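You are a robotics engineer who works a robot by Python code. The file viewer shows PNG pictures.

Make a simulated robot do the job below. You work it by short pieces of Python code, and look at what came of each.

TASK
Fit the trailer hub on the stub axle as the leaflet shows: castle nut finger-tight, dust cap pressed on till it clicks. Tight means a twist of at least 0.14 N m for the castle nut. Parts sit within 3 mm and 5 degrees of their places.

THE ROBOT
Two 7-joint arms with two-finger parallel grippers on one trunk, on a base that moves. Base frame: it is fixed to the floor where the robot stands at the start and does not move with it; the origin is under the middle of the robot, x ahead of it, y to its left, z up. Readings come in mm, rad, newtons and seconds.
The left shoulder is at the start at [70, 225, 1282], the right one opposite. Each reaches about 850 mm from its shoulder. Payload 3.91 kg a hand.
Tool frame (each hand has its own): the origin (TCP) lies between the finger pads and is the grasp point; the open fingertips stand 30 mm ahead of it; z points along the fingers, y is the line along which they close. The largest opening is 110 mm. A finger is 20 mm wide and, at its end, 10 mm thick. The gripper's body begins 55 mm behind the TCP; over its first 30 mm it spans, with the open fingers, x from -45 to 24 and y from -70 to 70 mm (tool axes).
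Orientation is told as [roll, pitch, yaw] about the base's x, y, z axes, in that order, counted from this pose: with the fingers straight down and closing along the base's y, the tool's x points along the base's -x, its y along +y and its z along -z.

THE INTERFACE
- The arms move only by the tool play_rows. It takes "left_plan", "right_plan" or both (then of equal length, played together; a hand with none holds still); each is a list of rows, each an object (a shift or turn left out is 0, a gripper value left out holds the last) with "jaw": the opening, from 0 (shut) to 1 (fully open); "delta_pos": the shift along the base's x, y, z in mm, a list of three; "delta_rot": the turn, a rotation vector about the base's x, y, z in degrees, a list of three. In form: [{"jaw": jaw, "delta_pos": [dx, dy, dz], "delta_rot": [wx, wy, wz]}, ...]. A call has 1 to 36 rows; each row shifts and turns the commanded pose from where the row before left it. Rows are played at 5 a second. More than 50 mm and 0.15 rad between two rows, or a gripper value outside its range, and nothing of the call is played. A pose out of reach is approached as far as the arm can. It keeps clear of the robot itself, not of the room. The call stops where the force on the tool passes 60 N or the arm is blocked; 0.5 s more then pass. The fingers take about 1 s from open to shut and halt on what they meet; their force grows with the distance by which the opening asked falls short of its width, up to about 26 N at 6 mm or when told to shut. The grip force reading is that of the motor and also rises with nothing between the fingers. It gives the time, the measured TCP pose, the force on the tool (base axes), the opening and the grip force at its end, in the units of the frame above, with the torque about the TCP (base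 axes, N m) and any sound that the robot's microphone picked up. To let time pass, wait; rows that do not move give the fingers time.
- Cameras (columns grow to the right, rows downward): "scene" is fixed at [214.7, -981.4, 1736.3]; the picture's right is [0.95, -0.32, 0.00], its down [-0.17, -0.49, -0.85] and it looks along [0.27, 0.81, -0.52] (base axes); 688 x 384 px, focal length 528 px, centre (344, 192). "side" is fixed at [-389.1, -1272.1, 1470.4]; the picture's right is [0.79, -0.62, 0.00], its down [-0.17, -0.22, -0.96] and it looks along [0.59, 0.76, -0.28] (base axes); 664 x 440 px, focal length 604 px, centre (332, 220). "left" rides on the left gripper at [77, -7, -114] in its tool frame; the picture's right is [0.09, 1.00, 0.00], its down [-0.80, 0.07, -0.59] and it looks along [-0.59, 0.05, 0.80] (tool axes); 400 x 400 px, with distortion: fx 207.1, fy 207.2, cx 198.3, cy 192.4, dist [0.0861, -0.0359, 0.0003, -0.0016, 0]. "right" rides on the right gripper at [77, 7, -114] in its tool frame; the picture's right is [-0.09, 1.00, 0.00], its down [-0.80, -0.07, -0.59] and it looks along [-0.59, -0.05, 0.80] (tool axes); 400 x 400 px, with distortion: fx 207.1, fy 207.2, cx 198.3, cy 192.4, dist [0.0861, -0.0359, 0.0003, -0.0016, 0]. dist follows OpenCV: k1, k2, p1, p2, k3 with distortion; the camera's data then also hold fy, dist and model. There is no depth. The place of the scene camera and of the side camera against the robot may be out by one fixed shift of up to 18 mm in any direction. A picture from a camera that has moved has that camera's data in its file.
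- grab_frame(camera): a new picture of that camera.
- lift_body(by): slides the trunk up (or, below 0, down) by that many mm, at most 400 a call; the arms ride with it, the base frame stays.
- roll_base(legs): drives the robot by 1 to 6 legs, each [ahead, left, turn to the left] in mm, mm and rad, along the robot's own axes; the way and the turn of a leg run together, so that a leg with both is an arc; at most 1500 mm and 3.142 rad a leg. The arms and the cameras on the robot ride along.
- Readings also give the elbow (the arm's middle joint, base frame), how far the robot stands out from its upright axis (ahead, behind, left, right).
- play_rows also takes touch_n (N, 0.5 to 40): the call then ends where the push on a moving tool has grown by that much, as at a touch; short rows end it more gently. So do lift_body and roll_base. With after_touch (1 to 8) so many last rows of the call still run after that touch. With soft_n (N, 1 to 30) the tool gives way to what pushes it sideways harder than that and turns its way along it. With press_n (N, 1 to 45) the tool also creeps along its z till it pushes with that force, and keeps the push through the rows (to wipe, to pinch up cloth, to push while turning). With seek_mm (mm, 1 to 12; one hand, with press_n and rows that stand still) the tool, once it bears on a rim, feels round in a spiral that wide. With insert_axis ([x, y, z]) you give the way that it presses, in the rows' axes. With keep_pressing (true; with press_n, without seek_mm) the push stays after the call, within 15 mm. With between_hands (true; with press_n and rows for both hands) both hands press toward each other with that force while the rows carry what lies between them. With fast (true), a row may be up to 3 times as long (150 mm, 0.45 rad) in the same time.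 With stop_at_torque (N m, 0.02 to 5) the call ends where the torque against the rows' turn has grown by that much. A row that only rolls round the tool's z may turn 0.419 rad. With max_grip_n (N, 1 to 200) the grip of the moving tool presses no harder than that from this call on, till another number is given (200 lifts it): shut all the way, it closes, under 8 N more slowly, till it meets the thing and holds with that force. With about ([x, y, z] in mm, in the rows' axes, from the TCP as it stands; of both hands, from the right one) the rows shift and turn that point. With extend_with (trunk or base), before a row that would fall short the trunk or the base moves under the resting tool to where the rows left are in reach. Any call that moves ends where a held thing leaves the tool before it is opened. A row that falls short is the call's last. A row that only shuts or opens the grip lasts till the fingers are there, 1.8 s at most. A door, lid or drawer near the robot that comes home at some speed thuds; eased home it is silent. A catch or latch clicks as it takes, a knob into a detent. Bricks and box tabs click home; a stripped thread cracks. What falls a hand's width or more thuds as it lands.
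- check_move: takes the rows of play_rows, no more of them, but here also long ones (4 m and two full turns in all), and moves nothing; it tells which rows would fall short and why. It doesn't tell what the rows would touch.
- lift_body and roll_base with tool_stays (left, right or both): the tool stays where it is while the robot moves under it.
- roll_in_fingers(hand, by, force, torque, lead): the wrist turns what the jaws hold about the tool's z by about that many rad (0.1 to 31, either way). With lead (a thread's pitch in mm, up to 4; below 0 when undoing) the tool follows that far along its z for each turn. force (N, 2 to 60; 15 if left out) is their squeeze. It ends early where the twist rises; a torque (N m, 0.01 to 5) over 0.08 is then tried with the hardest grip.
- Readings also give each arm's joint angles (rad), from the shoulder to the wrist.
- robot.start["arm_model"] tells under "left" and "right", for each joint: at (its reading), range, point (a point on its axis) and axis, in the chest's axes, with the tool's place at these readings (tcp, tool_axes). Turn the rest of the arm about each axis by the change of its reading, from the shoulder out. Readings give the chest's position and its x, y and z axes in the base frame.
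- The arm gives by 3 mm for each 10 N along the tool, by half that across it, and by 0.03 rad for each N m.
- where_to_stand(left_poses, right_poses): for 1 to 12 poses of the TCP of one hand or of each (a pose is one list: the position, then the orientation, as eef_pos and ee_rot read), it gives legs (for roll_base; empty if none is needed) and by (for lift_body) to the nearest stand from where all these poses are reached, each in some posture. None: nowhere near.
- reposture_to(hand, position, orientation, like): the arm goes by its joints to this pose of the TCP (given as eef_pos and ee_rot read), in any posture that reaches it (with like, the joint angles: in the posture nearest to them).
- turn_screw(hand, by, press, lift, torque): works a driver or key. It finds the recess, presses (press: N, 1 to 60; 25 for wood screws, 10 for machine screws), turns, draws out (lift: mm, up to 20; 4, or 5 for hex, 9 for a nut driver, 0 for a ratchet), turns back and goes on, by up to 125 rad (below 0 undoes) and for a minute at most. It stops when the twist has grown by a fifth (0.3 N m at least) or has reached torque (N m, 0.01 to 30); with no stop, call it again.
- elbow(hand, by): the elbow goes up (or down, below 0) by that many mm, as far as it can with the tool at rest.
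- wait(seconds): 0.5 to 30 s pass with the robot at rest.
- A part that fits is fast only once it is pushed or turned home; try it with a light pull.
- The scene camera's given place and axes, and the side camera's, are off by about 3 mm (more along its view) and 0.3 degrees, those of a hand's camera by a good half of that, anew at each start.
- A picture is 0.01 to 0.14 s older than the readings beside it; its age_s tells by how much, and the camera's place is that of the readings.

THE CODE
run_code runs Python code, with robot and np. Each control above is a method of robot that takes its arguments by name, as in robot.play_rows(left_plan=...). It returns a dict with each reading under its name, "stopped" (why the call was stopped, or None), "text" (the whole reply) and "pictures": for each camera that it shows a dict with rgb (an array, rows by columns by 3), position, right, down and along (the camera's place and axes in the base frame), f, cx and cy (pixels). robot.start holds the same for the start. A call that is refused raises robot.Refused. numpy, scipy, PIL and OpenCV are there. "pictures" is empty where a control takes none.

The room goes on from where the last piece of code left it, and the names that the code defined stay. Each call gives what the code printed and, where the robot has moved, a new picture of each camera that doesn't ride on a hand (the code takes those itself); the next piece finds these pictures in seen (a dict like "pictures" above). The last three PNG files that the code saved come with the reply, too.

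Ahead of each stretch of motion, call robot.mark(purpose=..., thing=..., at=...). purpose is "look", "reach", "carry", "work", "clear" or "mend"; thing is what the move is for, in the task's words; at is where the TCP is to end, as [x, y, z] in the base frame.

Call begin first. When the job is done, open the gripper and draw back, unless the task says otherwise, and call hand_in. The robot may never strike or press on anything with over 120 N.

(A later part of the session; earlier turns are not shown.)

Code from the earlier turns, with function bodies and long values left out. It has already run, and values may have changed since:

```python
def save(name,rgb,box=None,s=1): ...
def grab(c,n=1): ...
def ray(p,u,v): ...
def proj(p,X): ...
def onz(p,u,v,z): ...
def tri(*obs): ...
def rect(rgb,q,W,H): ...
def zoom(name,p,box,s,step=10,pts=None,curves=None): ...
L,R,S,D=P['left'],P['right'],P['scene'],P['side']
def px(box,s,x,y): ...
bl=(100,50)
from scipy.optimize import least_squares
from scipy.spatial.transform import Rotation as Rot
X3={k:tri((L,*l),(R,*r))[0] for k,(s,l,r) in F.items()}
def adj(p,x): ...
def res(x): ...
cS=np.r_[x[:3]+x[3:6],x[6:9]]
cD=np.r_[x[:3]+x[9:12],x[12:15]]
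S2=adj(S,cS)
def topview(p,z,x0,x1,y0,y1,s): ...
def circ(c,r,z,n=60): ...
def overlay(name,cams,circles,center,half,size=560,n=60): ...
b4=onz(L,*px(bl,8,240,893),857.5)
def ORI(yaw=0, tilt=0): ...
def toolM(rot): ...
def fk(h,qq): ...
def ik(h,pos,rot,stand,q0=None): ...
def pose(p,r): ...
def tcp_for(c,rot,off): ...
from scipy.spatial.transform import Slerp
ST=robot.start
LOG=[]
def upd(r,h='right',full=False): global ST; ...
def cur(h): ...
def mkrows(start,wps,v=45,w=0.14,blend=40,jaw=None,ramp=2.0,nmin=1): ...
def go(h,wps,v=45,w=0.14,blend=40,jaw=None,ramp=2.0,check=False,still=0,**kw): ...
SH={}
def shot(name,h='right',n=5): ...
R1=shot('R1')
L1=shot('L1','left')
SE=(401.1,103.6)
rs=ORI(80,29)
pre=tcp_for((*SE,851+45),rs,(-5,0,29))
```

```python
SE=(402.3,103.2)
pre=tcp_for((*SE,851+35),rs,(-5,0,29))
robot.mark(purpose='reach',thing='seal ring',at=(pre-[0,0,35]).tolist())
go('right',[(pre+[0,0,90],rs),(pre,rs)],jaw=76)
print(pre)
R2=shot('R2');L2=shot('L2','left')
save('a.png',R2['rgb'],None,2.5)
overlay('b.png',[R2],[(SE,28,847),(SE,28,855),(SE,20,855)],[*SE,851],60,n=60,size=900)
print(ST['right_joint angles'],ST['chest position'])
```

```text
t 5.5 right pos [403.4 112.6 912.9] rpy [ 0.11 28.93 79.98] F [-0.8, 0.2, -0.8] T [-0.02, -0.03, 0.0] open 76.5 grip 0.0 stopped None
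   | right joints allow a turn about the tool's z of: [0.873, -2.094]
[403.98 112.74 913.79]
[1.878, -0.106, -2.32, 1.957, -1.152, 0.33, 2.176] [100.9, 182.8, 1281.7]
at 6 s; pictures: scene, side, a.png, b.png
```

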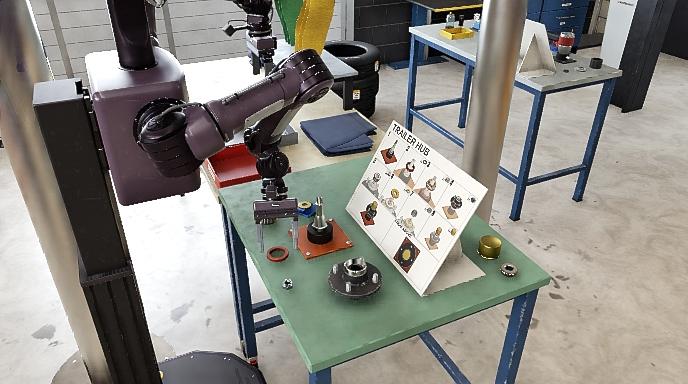

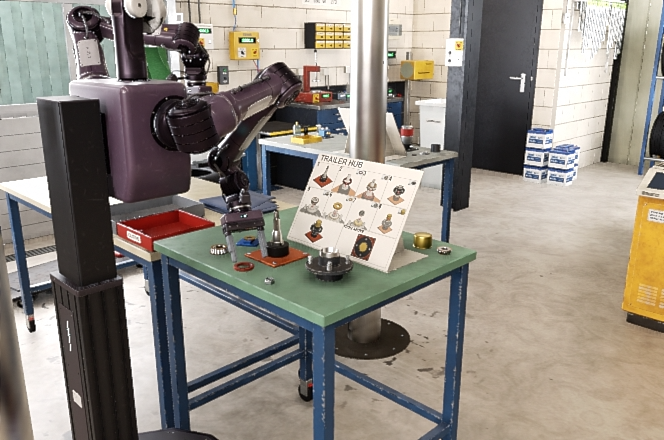

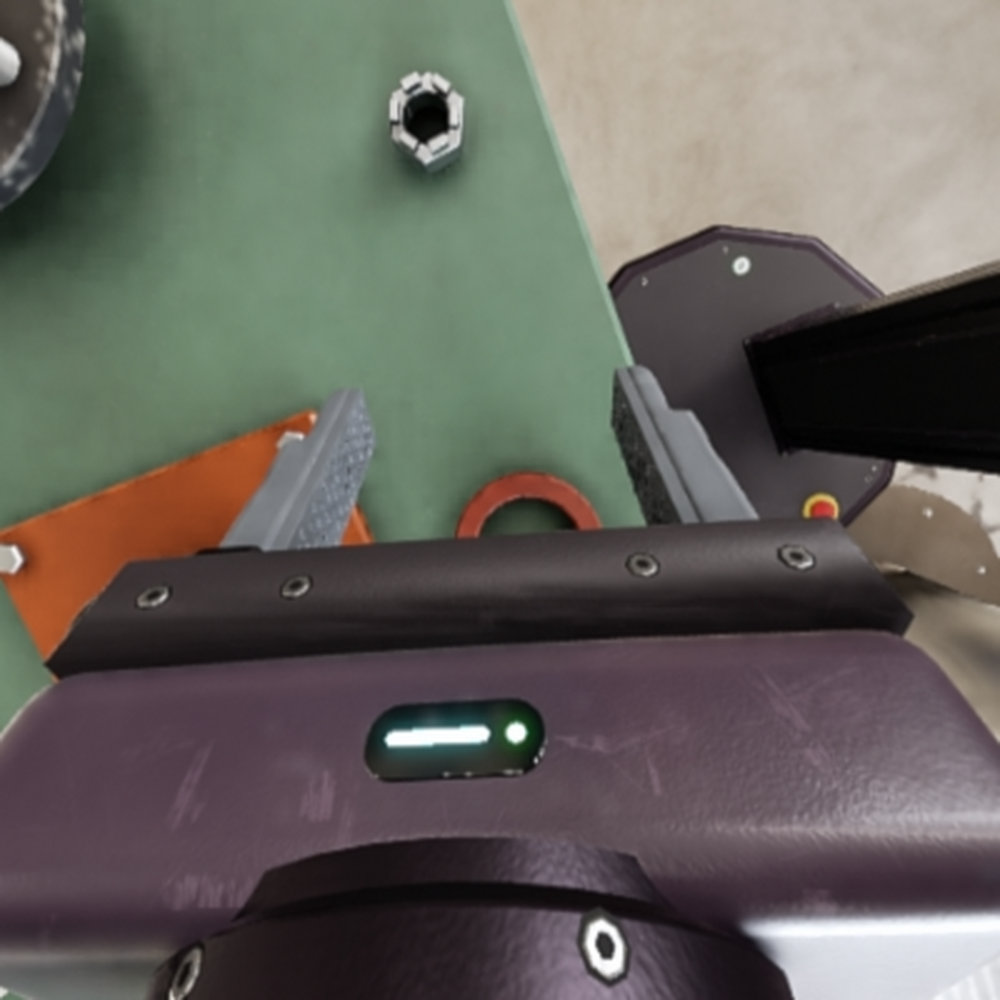

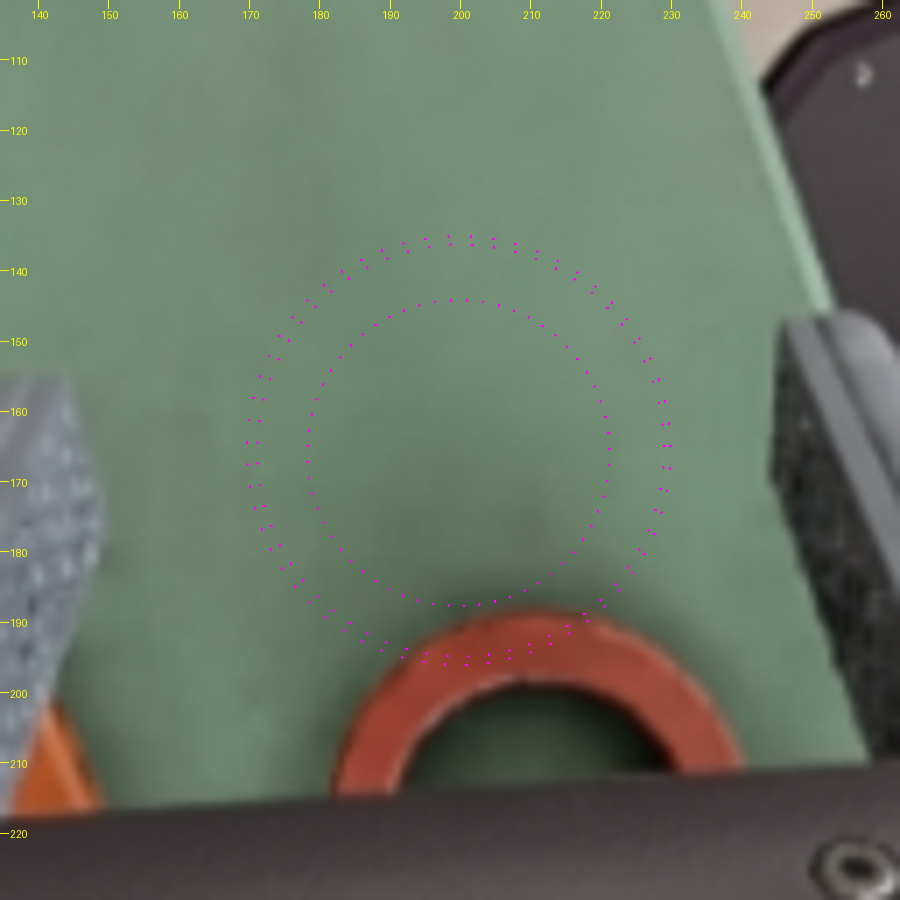

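```python
def fixed(n=5):
    return adj(grab('scene',n),cS),adj(grab('side',n),cD)
Sn,Dn=fixed()
from scipy.ndimage import map_coordinates, gaussian_filter
def edgefit(p,c,r,z,feat,sign,ang=None,span=2.5,n=72,fixr=False,it=3,valid=None):
    """fit a level circle at height z to the edge of feat (2-D array); sign +1: feat rises outward"""
    c=np.array(c[:2],float); t=np.linspace(0,2*np.pi,n,endpoint=False) if ang is None else np.radians(ang)
    for _ in range(it):
        E=[]
        for a in t:
            rr=np.linspace(r-span,r+span,51); X=np.stack([c[0]+rr*np.cos(a),c[1]+rr*np.sin(a),np.full(51,z)],-1)
            uv=proj(p,X)
            if valid is not None and not valid(uv).all(): continue
            val=map_coordinates(feat,[uv[:,1],uv[:,0]],order=3,mode='nearest'); g=np.gradient(val); g=g*sign if sign else abs(g)
            i=g.argmax()
            if 0<i<50: E.append(X[i,:2])
        E=np.array(E)
        s=least_squares(lambda x:np.linalg.norm(E-x[:2],axis=1)-(r if fixr else x[2]),[*c,r],loss='soft_l1',f_scale=.2)
        c=s.x[:2]; r=r if fixr else s.x[2]
    return c,round(float(r),2),round(float(np.median(abs(s.fun))),2),len(E)
vis=lambda uv:(uv[:,1]<224-0.056*uv[:,0]-1)&(uv[:,1]>1)&(uv[:,0]>1)&(uv[:,0]<398)
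def red(p): a=p['rgb'].astype(float); return a[...,0]-a[...,1]
def gray(p): return p['rgb'].astype(float).mean(-1)
g=onz(R2,212,217,855);print(g)
c,r_,e,n=edgefit(R2,g,28,855,red(R2),-1,valid=vis);print(c,r_,e,n)
print(edgefit(R2,c,20,855,red(R2),1,valid=vis))
SE=tuple(c)
overlay('a.png',[Sn,Dn,R2],[(SE,28,847),(SE,28,855),(SE,20,855)],[*SE,851],60,n=30)
df=np.abs(Sn['rgb'].astype(float)-S['rgb']).mean(-1)
save('b.png',np.clip(df*3,0,255),(230,110,560,320),3)
```

```text
[402.83 152.87 855.  ]
[403.95 153.31] 28.24 0.11 31
(array([404.15, 154.71]), 20.19, 0.1, 25)
at 6 s; pictures: a.png, b.png
```

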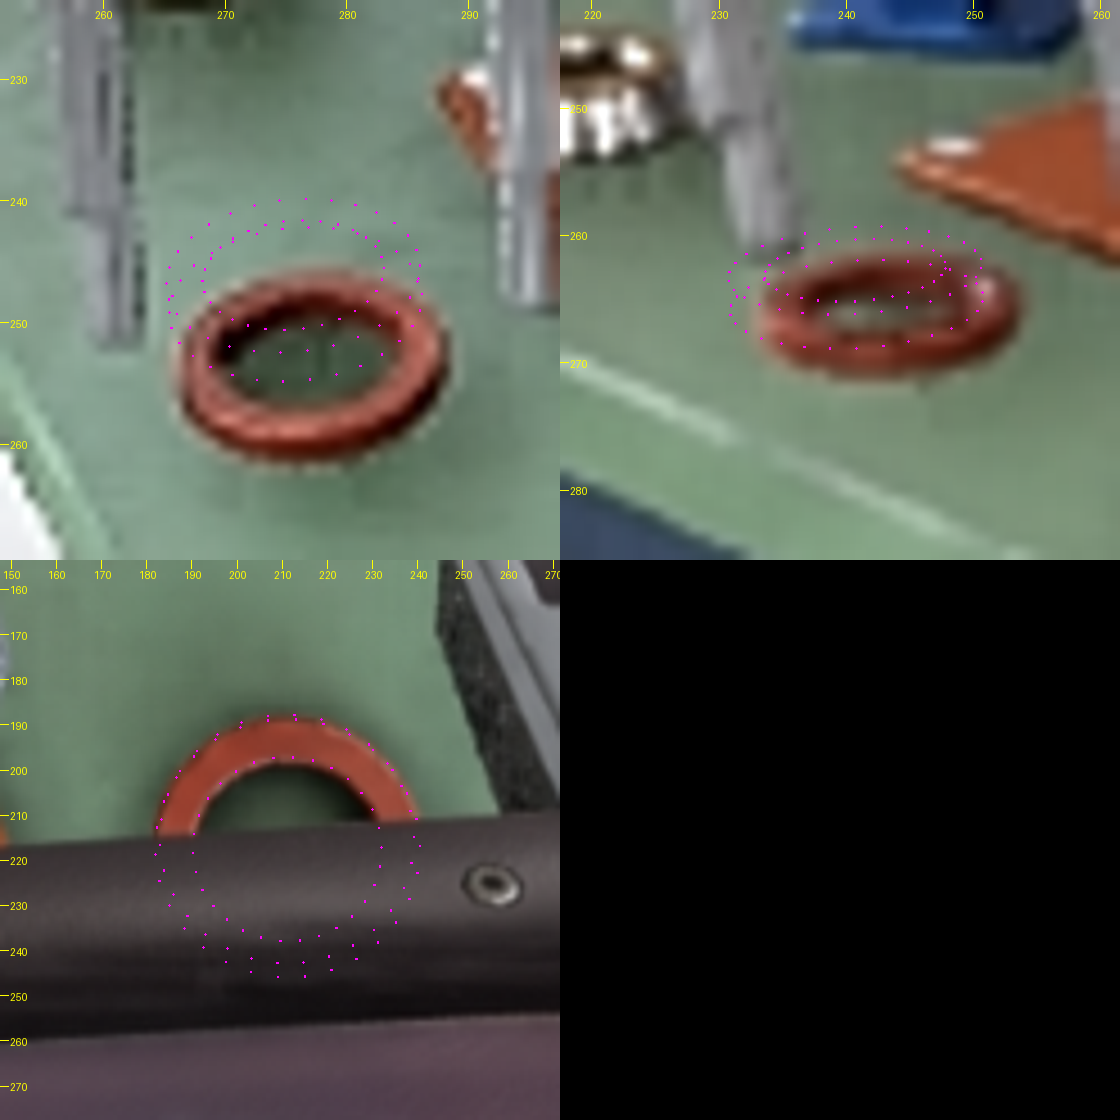

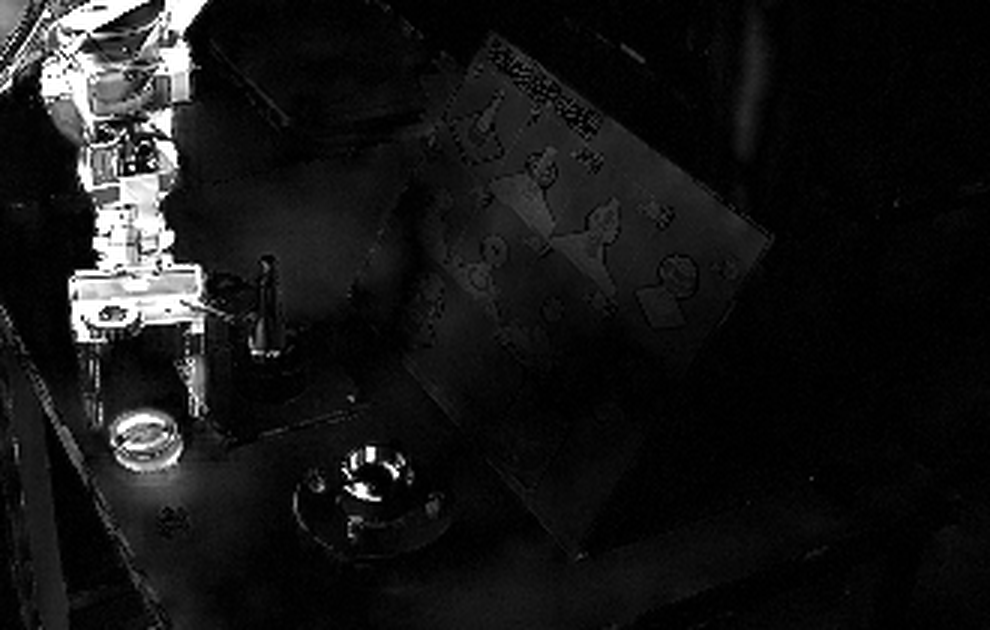

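```python
for k,p,z in [('nut',(427,115),860),('bolt_nr',(291,440),857.5),('bolt_fr',(8,558),857.5),('cor_nr',(313,411),852)]:
    print(k,onz(R2,*px((0,0),2.5,*p),z),X3.get(k,b4))
print(tri((Sn,277.2,252.6),(Dn,243.3,265.2)),onz(Sn,277.2,252.6,855),onz(Dn,243.3,265.2,855))
print({k:v for k,v in R2.items() if k!='rgb'})
M=toolM(R2['rot'])
print('cam in tool',M.T@(R2['position']-R2['tcp']),M.T@R2['along'])
print(proj(R2,[R2['tcp']+M@np.array(o) for o in [(10,38,30),(-10,38,30),(10,-38,30),(-10,-38,30)]]))
R2b=shot('R2b',n=1); Sn,Dn=fixed(1)
save('a.png',R2b['rgb'],None,2);save('b.png',shot('L2b','left',1)['rgb'],None,2);zoom('c.png',Sn,(240,185,380,305),7)
```

```text
nut [400.94   2.52 860.  ] [399.13  -2.26 857.51]
bolt_nr [479.57  92.25 857.5 ] [478.19  92.43 857.23]
bolt_fr [595.56 108.93 857.5 ] [594.84 106.12 857.5 ]
cor_nr [470.58  83.53 852.  ] [468.22  81.11 851.62]
(array([401.03, 129.61, 853.41]), [2.6, 2.6]) [401.8 124.1 855. ] [399.58 131.07 855.  ]
{'position': array([ 395.3,  103.2, 1049.3]), 'right': array([-0.97,  0.25, -0.04]), 'down': array([0.24, 0.96, 0.13]), 'along': array([ 0.07,  0.12, -0.99]), 'f': 207.1, 'cx': 198.3, 'cy': 192.4, 'fy': 207.2, 'dist': array([ 0.09, -0.04,  0.  , -0.  ,  0.  ]), 'model': 'radial', 'age_s': 0.031, 'tcp': array([403.4, 112.6, 912.9]), 'rot': Rotation.from_matrix(array([[ 0.15, -0.98,  0.09],
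                            [ 0.86,  0.17,  0.48],
                            [-0.48,  0.  ,  0.88]]))}
cam in tool [  75.33    6.57 -114.2 ] [-0.59 -0.05  0.8 ]
[[248.91 143.52]
 [247.35 167.42]
 [146.88 151.94]
 [152.85 174.66]]
at 6 s; pictures: a.png, b.png, c.png
```

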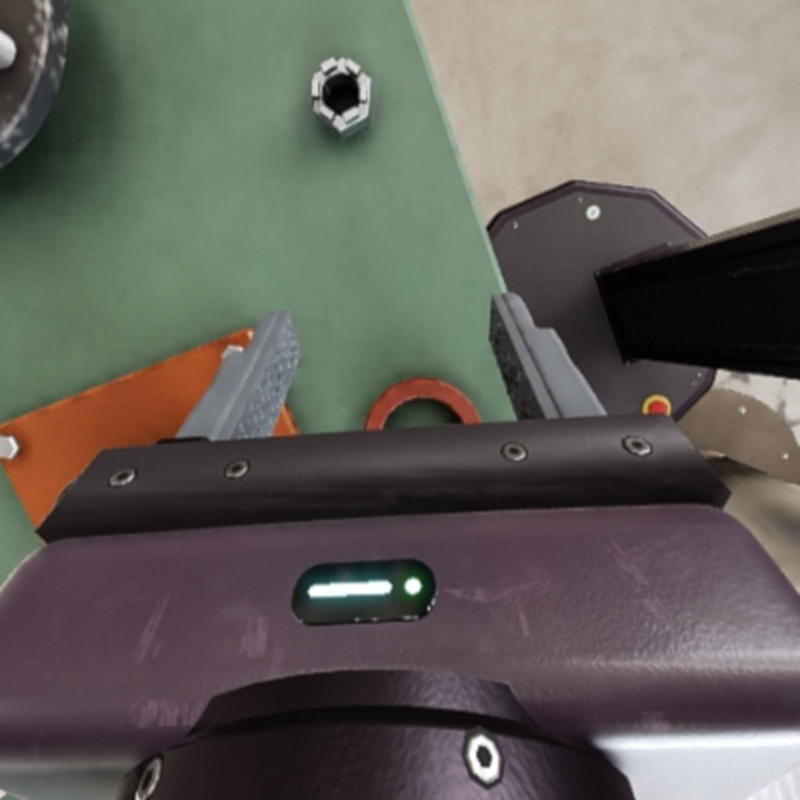

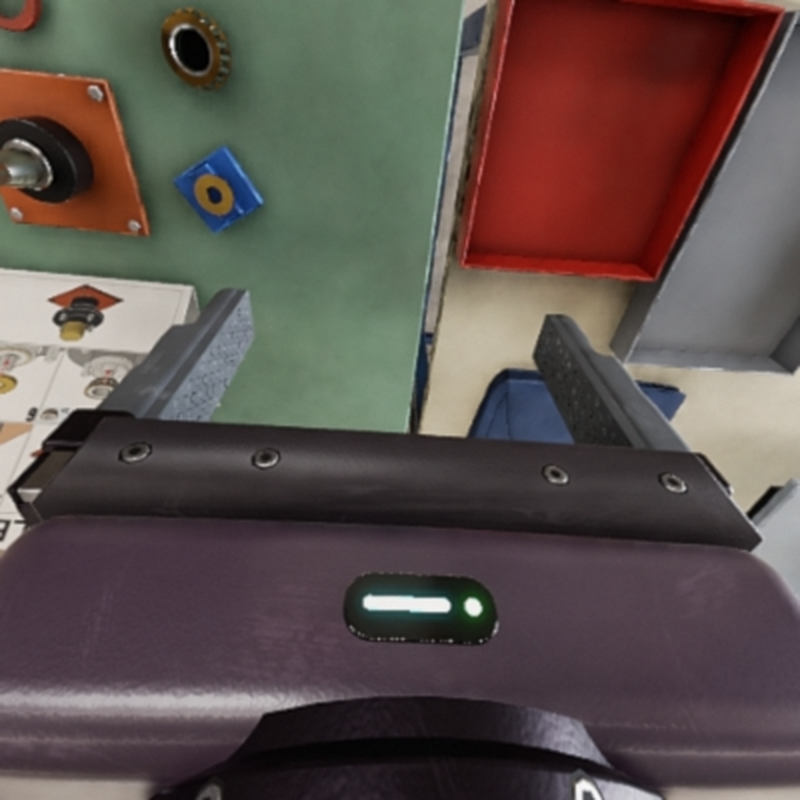

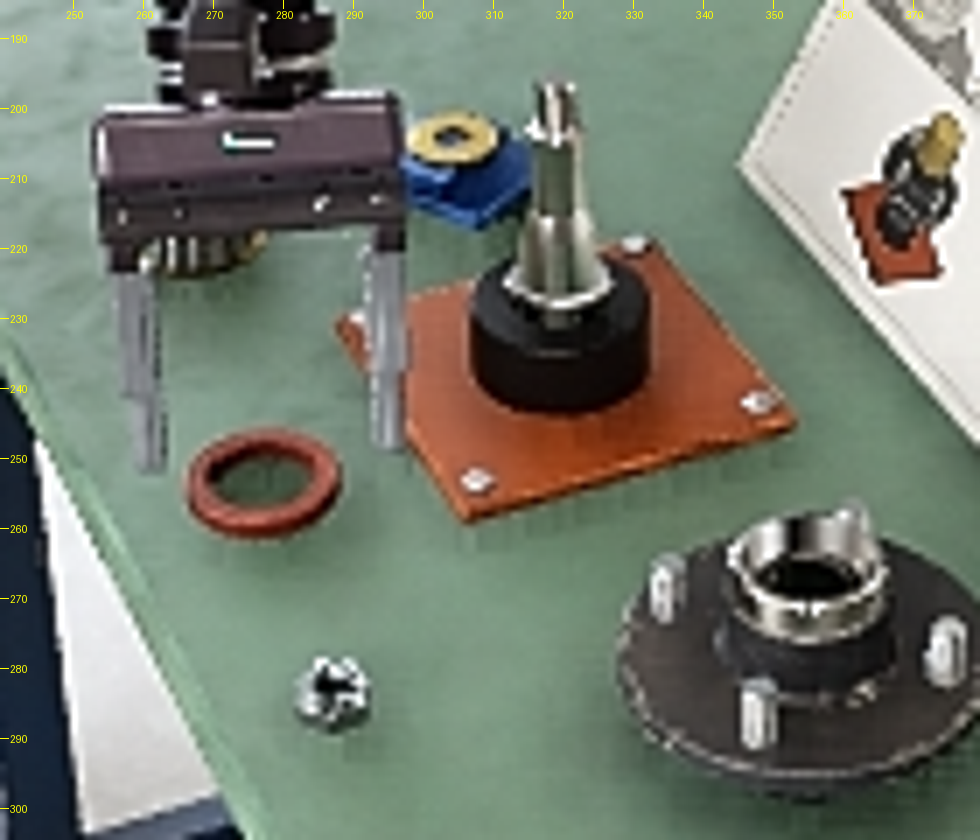

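```python
upd(robot.wait(seconds=1.0))
R3=shot('R3');L3=shot('L3','left');Sn,Dn=fixed()
print(R3['position'],R3['tcp'])
save('a.png',R3['rgb'],None,2);save('b.png',L3['rgb'],None,2);zoom('c.png',Sn,(240,185,380,305),7)
```

```text
t 6.6 right pos [403.8 112.5 913.1] rpy [ 0.11 28.93 79.98] F [-0.1, -0.6, -0.3] T [0.01, 0.0, -0.01] open 76.5 grip 0.0 stopped None
   | left_mean force: [0.1, -0.11, 0.14]
   | right_mean force: [0.13, 0.02, 0.2]
[ 395.6  103.  1049.4] [403.8 112.5 913.1]
at 7 s; pictures: scene, side, a.png, b.png, c.png
```

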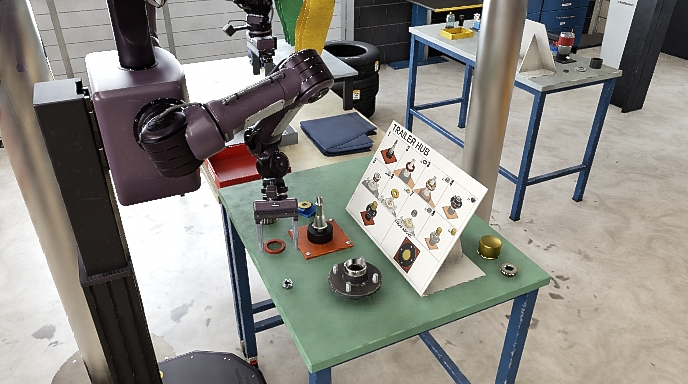

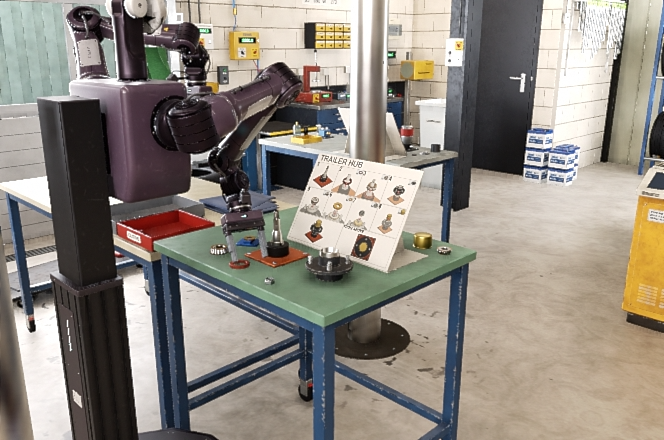

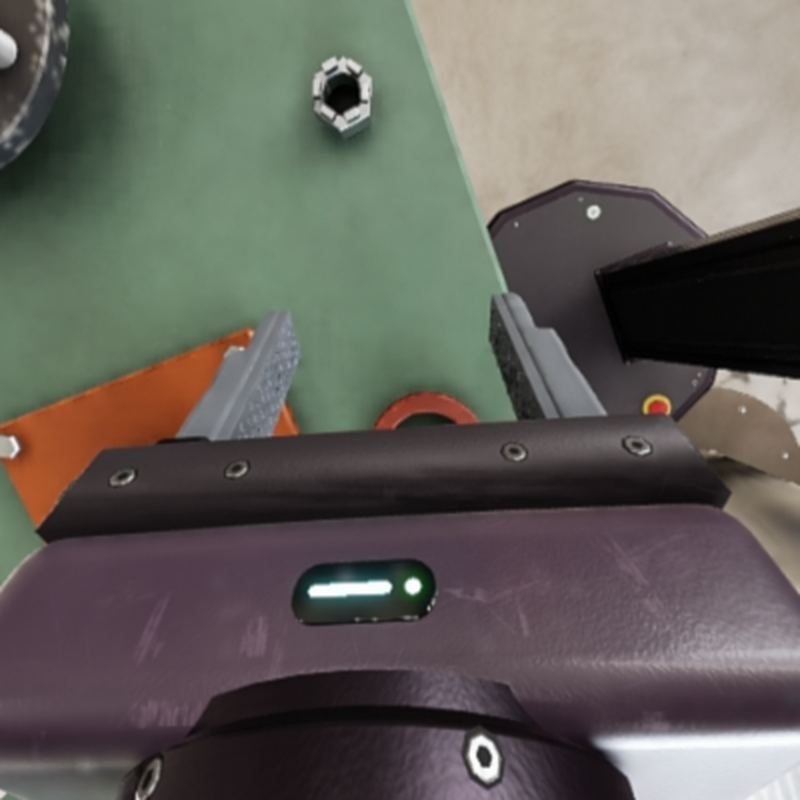

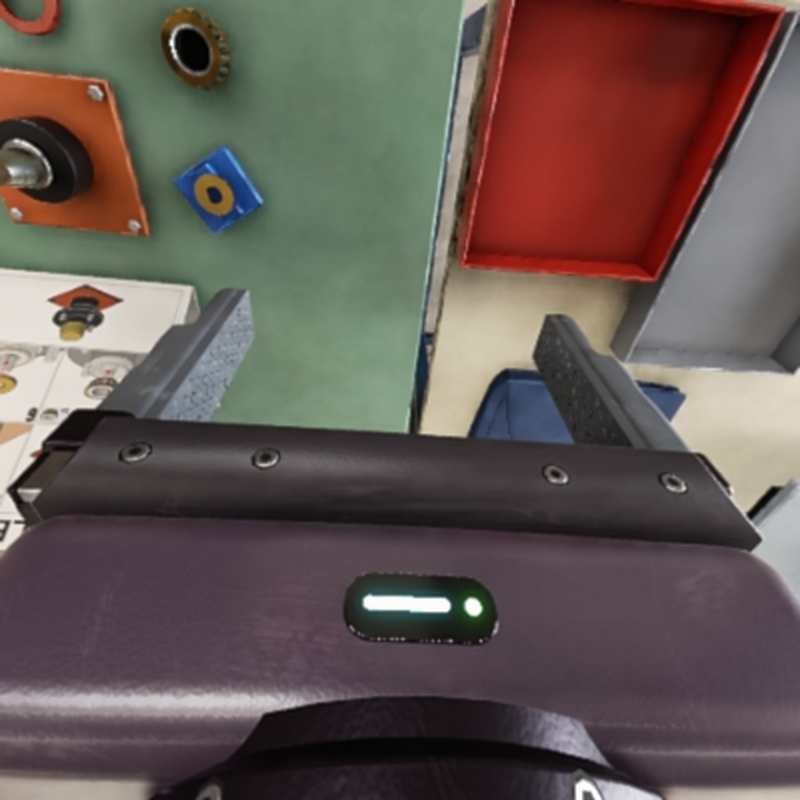

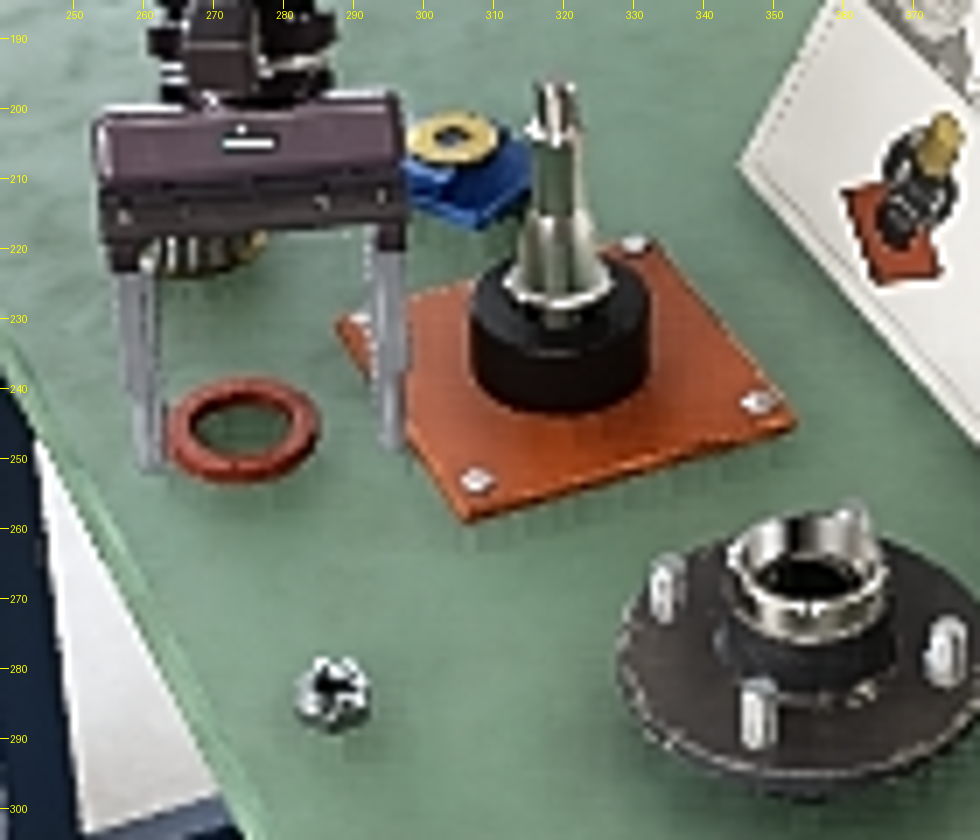

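```python
print(edgefit(R3,(404,160),28.2,855,red(R3),-1,valid=vis,fixr=True,n=144))
print(edgefit(Sn,(403,159),28.2,851,red(Sn),-1,span=6))
print(edgefit(L3,(403,159),28.2,852,red(L3),-1,span=6,valid=vis,fixr=True))
SE=(403.5,159.3)
overlay('a.png',[Sn,Dn,R3],[(SE,28,847),(SE,28,855),(SE,20,855)],[*SE,851],60,n=30)
M=toolM(R3['rot'])
zoom('b.png',R3,(110,130,290,220),6,pts=proj(R3,[R3['tcp']+M@np.array(o) for o in [(10,38.2,30),(-10,38.2,30),(10,-38.2,30),(-10,-38.2,30),(10,48.2,30),(10,-48.2,30)]]))
zoom('c.png',Dn,(200,160,320,290),7)
```

```text
(array([403.74, 160.42]), 28.2, 0.1, 47)
(array([400.46, 160.91]), 31.7, 1.77, 72)
(array([404.56, 159.72]), 28.2, 0.71, 26)
at 7 s; pictures: a.png, b.png, c.png
```

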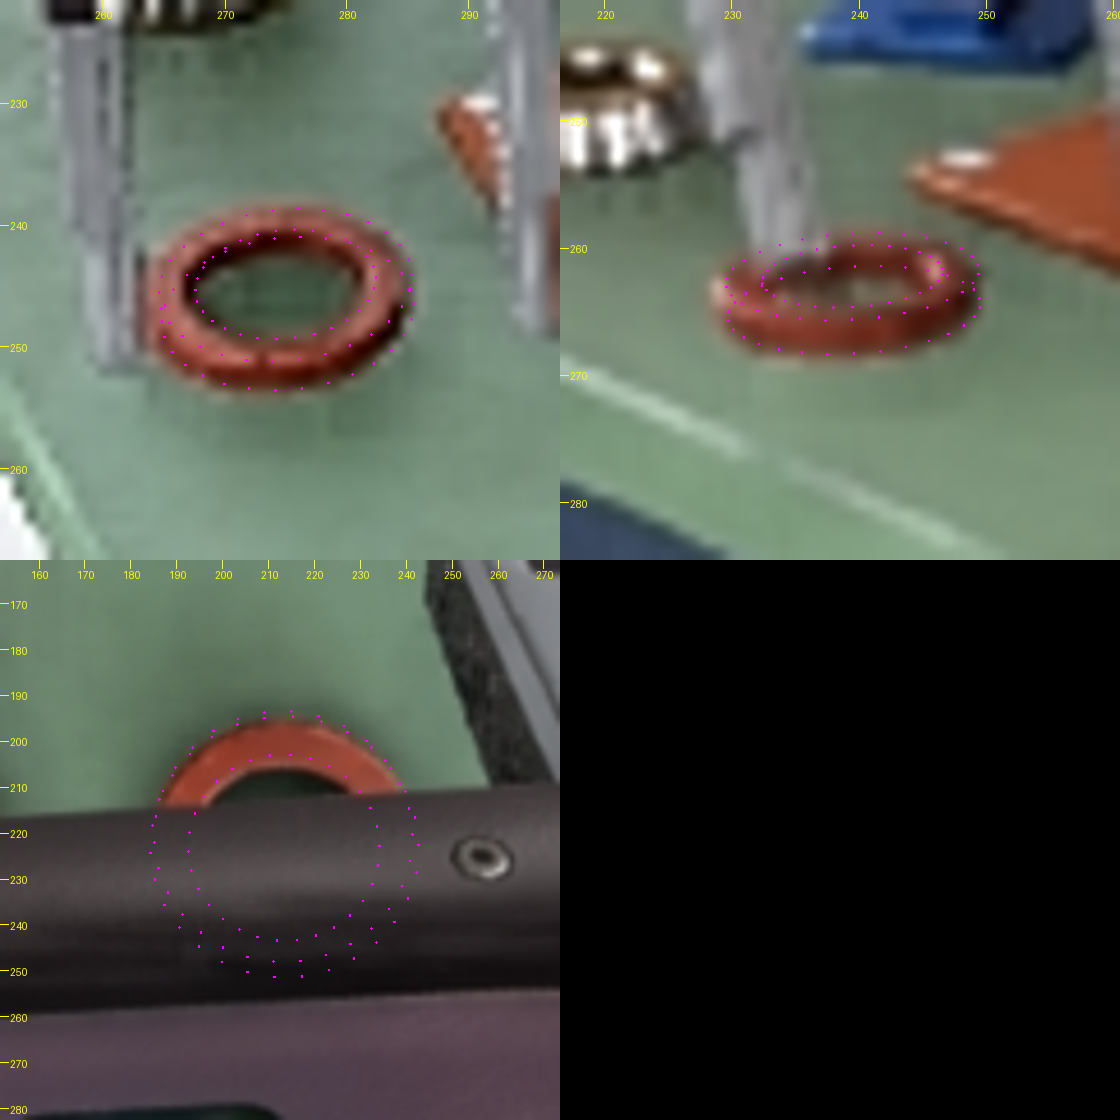

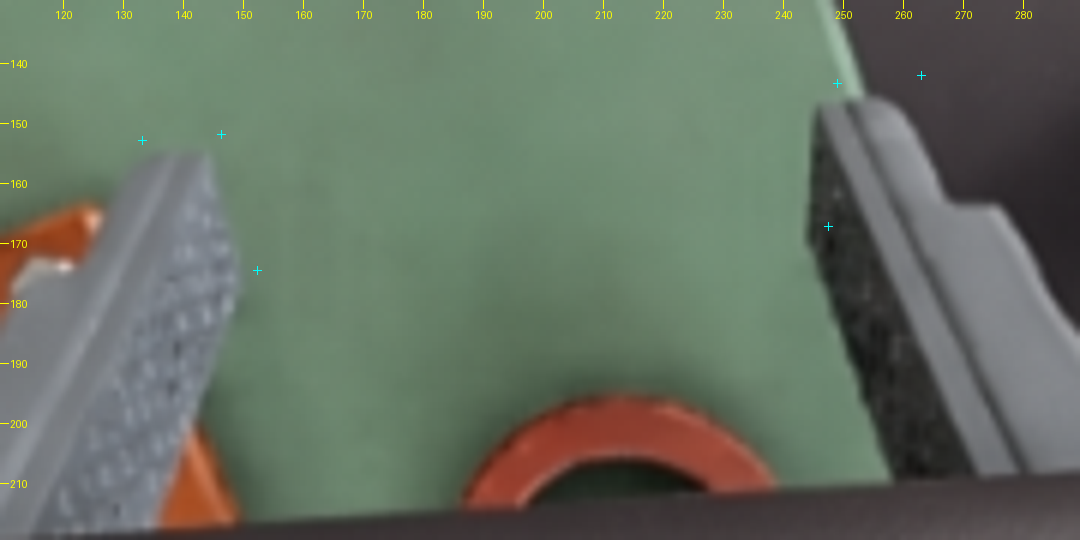

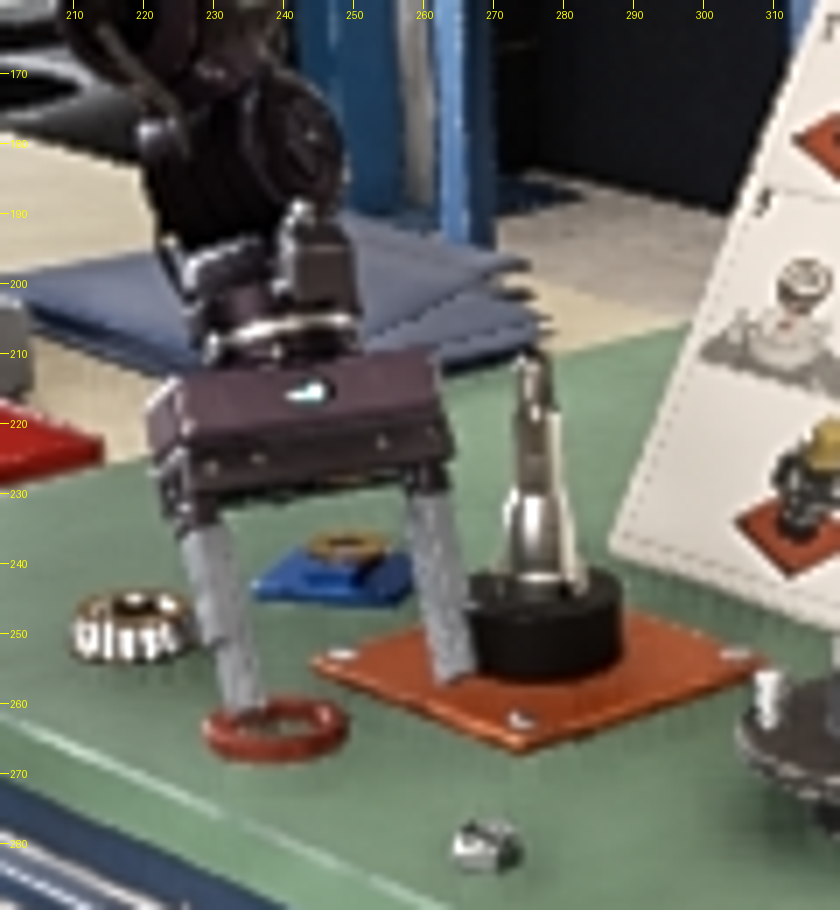

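```python
MNT={'right':np.array([77,7,-114.]),'left':np.array([77,-7,-114.])}
CAL={'right':np.array([2.1,-0.8,0,0,0,0]),'left':np.zeros(6)}   # camera-frame shift (mm) and turn (deg)
def cal(p,h='right',x=None):
    x=CAL[h] if x is None else x
    q=dict(p); B=np.stack([p['right'],p['down'],p['along']],1)
    q['position']=p['position']+B@x[:3]; B=B@Rot.from_rotvec(np.radians(x[3:6])).as_matrix()
    q['right'],q['down'],q['along']=B.T
    return q
def cur(h):
    rot=Rot.from_euler('xyz',ST[h+'_ee_rot']); p=robot.grab_frame(camera=h)['pictures'][h]
    return p['position']-toolM(rot)@MNT[h],rot
def shot(name,h='right',n=1):
    p=grab(h,n); p['rot']=Rot.from_euler('xyz',ST[h+'_ee_rot']); p['tcp']=p['position']-toolM(p['rot'])@MNT[h]; p['eef']=np.array(ST[h+'_eef_pos']); p['open']=ST[h+'_opening']; SH[name]=p
    print(name,'tcp(cam)',p['tcp'],'minus reading',p['tcp']-p['eef']); return p
def rows(d,n,**k): return [dict(delta_pos=[float(x) for x in d],**k) for _ in range(n)]
SE=(401.5,160.2)
g=tcp_for((*SE,851),rs,(-5,0,29)); print(g)
robot.mark(purpose='reach',thing='seal ring',at=g.tolist())
go('right',[(g+[0,0,28],rs),(g+[0,0,4],rs)],v=25,jaw=71,blend=14)
R4=shot('R4')
print(edgefit(cal(R4),SE,28.2,855,red(R4),-1,valid=vis),edgefit(cal(R4),SE,20,855,red(R4),1,valid=vis))
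save('a.png',R4['rgb'],None,2.5)
```

```text
[403.18 169.74 878.79]
t 9.0 right pos [401.1 167.9 883.5] rpy [ 0.11 28.93 79.98] F [0.1, 0.4, 0.0] T [0.03, -0.02, 0.01] open 71.1 grip 0.1 stopped None
   | right joints allow a turn about the tool's z of: [0.873, -1.047]
R4 tcp(cam) [401.5  167.76 884.06] minus reading [ 0.4  -0.14  0.56]
(array([401.6 , 161.11]), 28.77, 0.1, 72) (array([401.21, 161.01]), 19.44, 0.1, 72)
at 9 s; pictures: scene, side, a.png
```

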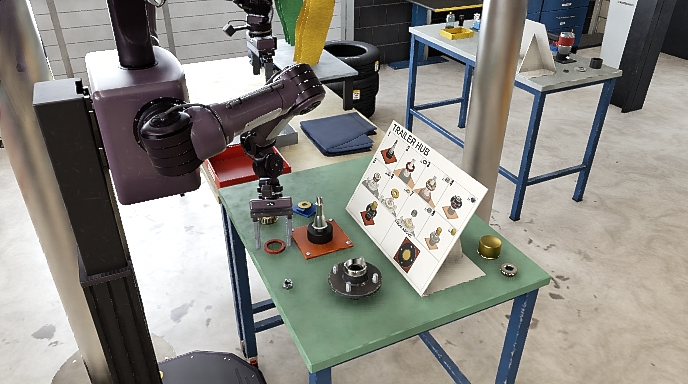

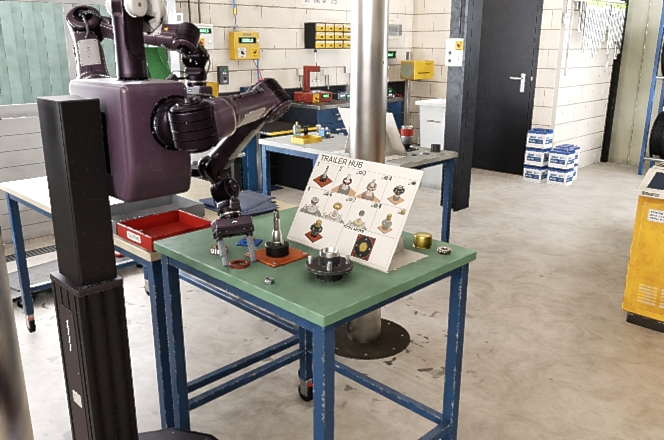

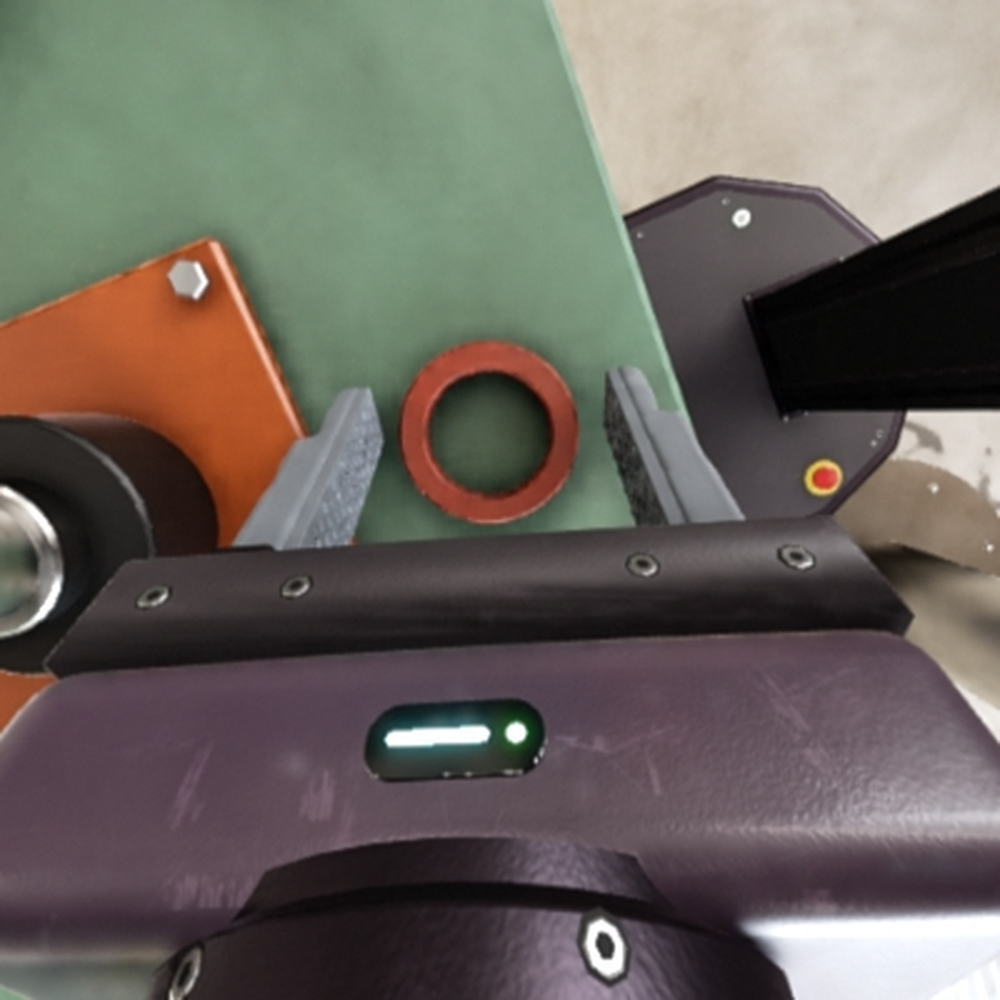

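```python
SE=(401.5,161.05); g=tcp_for((*SE,851),rs,(-5,0,29)); c,_=cur('right'); d=g-c; print(d)
r=upd(robot.play_rows(right_plan=rows([d[0]/2,d[1]/2,-1],2)+rows([0,0,-1],8),touch_n=2))
R5=shot('R5')
print(edgefit(cal(R5),SE,28.5,855,red(R5),-1,valid=vis))
print('corner A',R5['tcp']+toolM(R5['rot'])@[-10,0,30])
save('a.png',R5['rgb'],(100,100,300,240),5)
```

```text
[ 1.69  2.83 -5.28]
t 10.5 right pos [402.5 170.1 880.3] rpy [ 0.06 28.99 79.98] F [0.3, -0.1, 2.3] T [-0.05, -0.01, 0.0] open 71.1 grip 0.0 stopped stopped in row 5 (right hand): the force on the tool changed by as much as was asked; the commanded pose now lies on the row's line, as far along as the tool got
   | right joints allow a turn about the tool's z of: [0.873, -1.047]
   | stopped in row 5 (right hand): the force on the tool changed by as much as was asked; the commanded pose now lies on the row's line, as far along as the tool got
R5 tcp(cam) [402.28 169.71 880.66] minus reading [-0.22 -0.39  0.36]
(array([400.91, 160.69]), 28.79, 0.1, 72)
corner A [401.25 164.01 849.57]
at 11 s; pictures: scene, side, a.png
```

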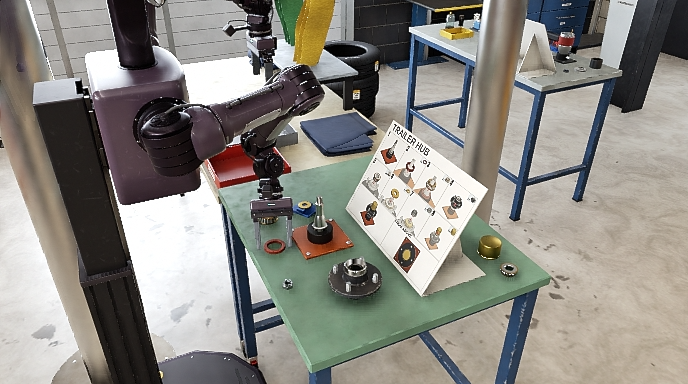

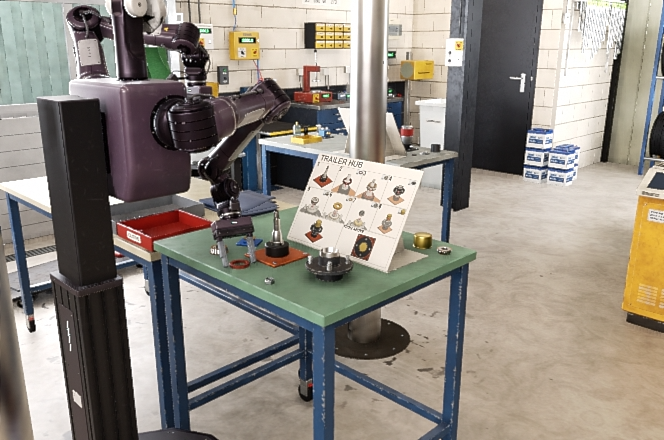

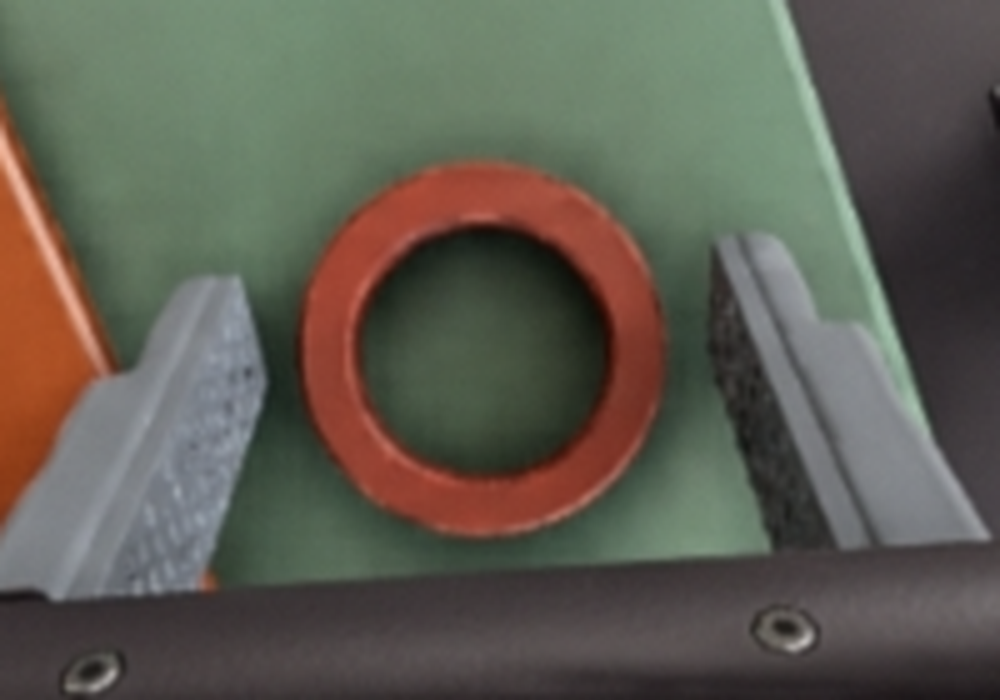

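```python
r=upd(robot.play_rows(right_plan=[{'delta_pos':[0,0,0.9]},{'jaw':0}],max_grip_n=15))
if 50<ST['right_opening']<60:
    A=(529.5,158.8)
    off=np.array([-6.3,0,28.2])
    hi=tcp_for((*A,1003),rs,off)
    robot.mark(purpose='carry',thing='seal ring',at=tcp_for((*A,889),rs,off).tolist())
    R6=shot('R6')
    c,_=cur('right')
    go('right',[([c[0]+5,c[1],hi[2]+12],rs),(hi,rs)],v=35,blend=55)
    print(hi)
    R7=shot('R7');Sn,Dn=fixed(1)
    save('a.png',R7['rgb'],(100,100,300,240),5); save('b.png',R6['rgb'],(100,100,300,240),5); zoom('c.png',Dn,(220,150,340,280),7)
```

```text
t 12.1 right pos [402.4 168.4 881.9] rpy [ 0.11 28.88 80.04] F [-0.2, -0.8, 0.0] T [-0.01, 0.03, -0.01] open 56.4 grip 15.5 stopped None
   | right joints allow a turn about the tool's z of: [0.873, -1.047]
R6 tcp(cam) [401.71 170.61 881.88] minus reading [-0.69  2.21 -0.02]
t 14.7 right pos [ 532.9  166.9 1030.8] rpy [ 0.   29.22 80.1 ] F [0.4, -0.5, 0.0] T [0.0, 0.0, 0.03] open 56.4 grip 15.1 stopped None
   | right joints allow a turn about the tool's z of: [1.222, -0.873]
[ 530.92  166.84 1030.72]
R7 tcp(cam) [ 533.68  167.27 1029.02] minus reading [ 0.78  0.37 -1.78]
at 15 s; pictures: scene, side, a.png, b.png, c.png
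```

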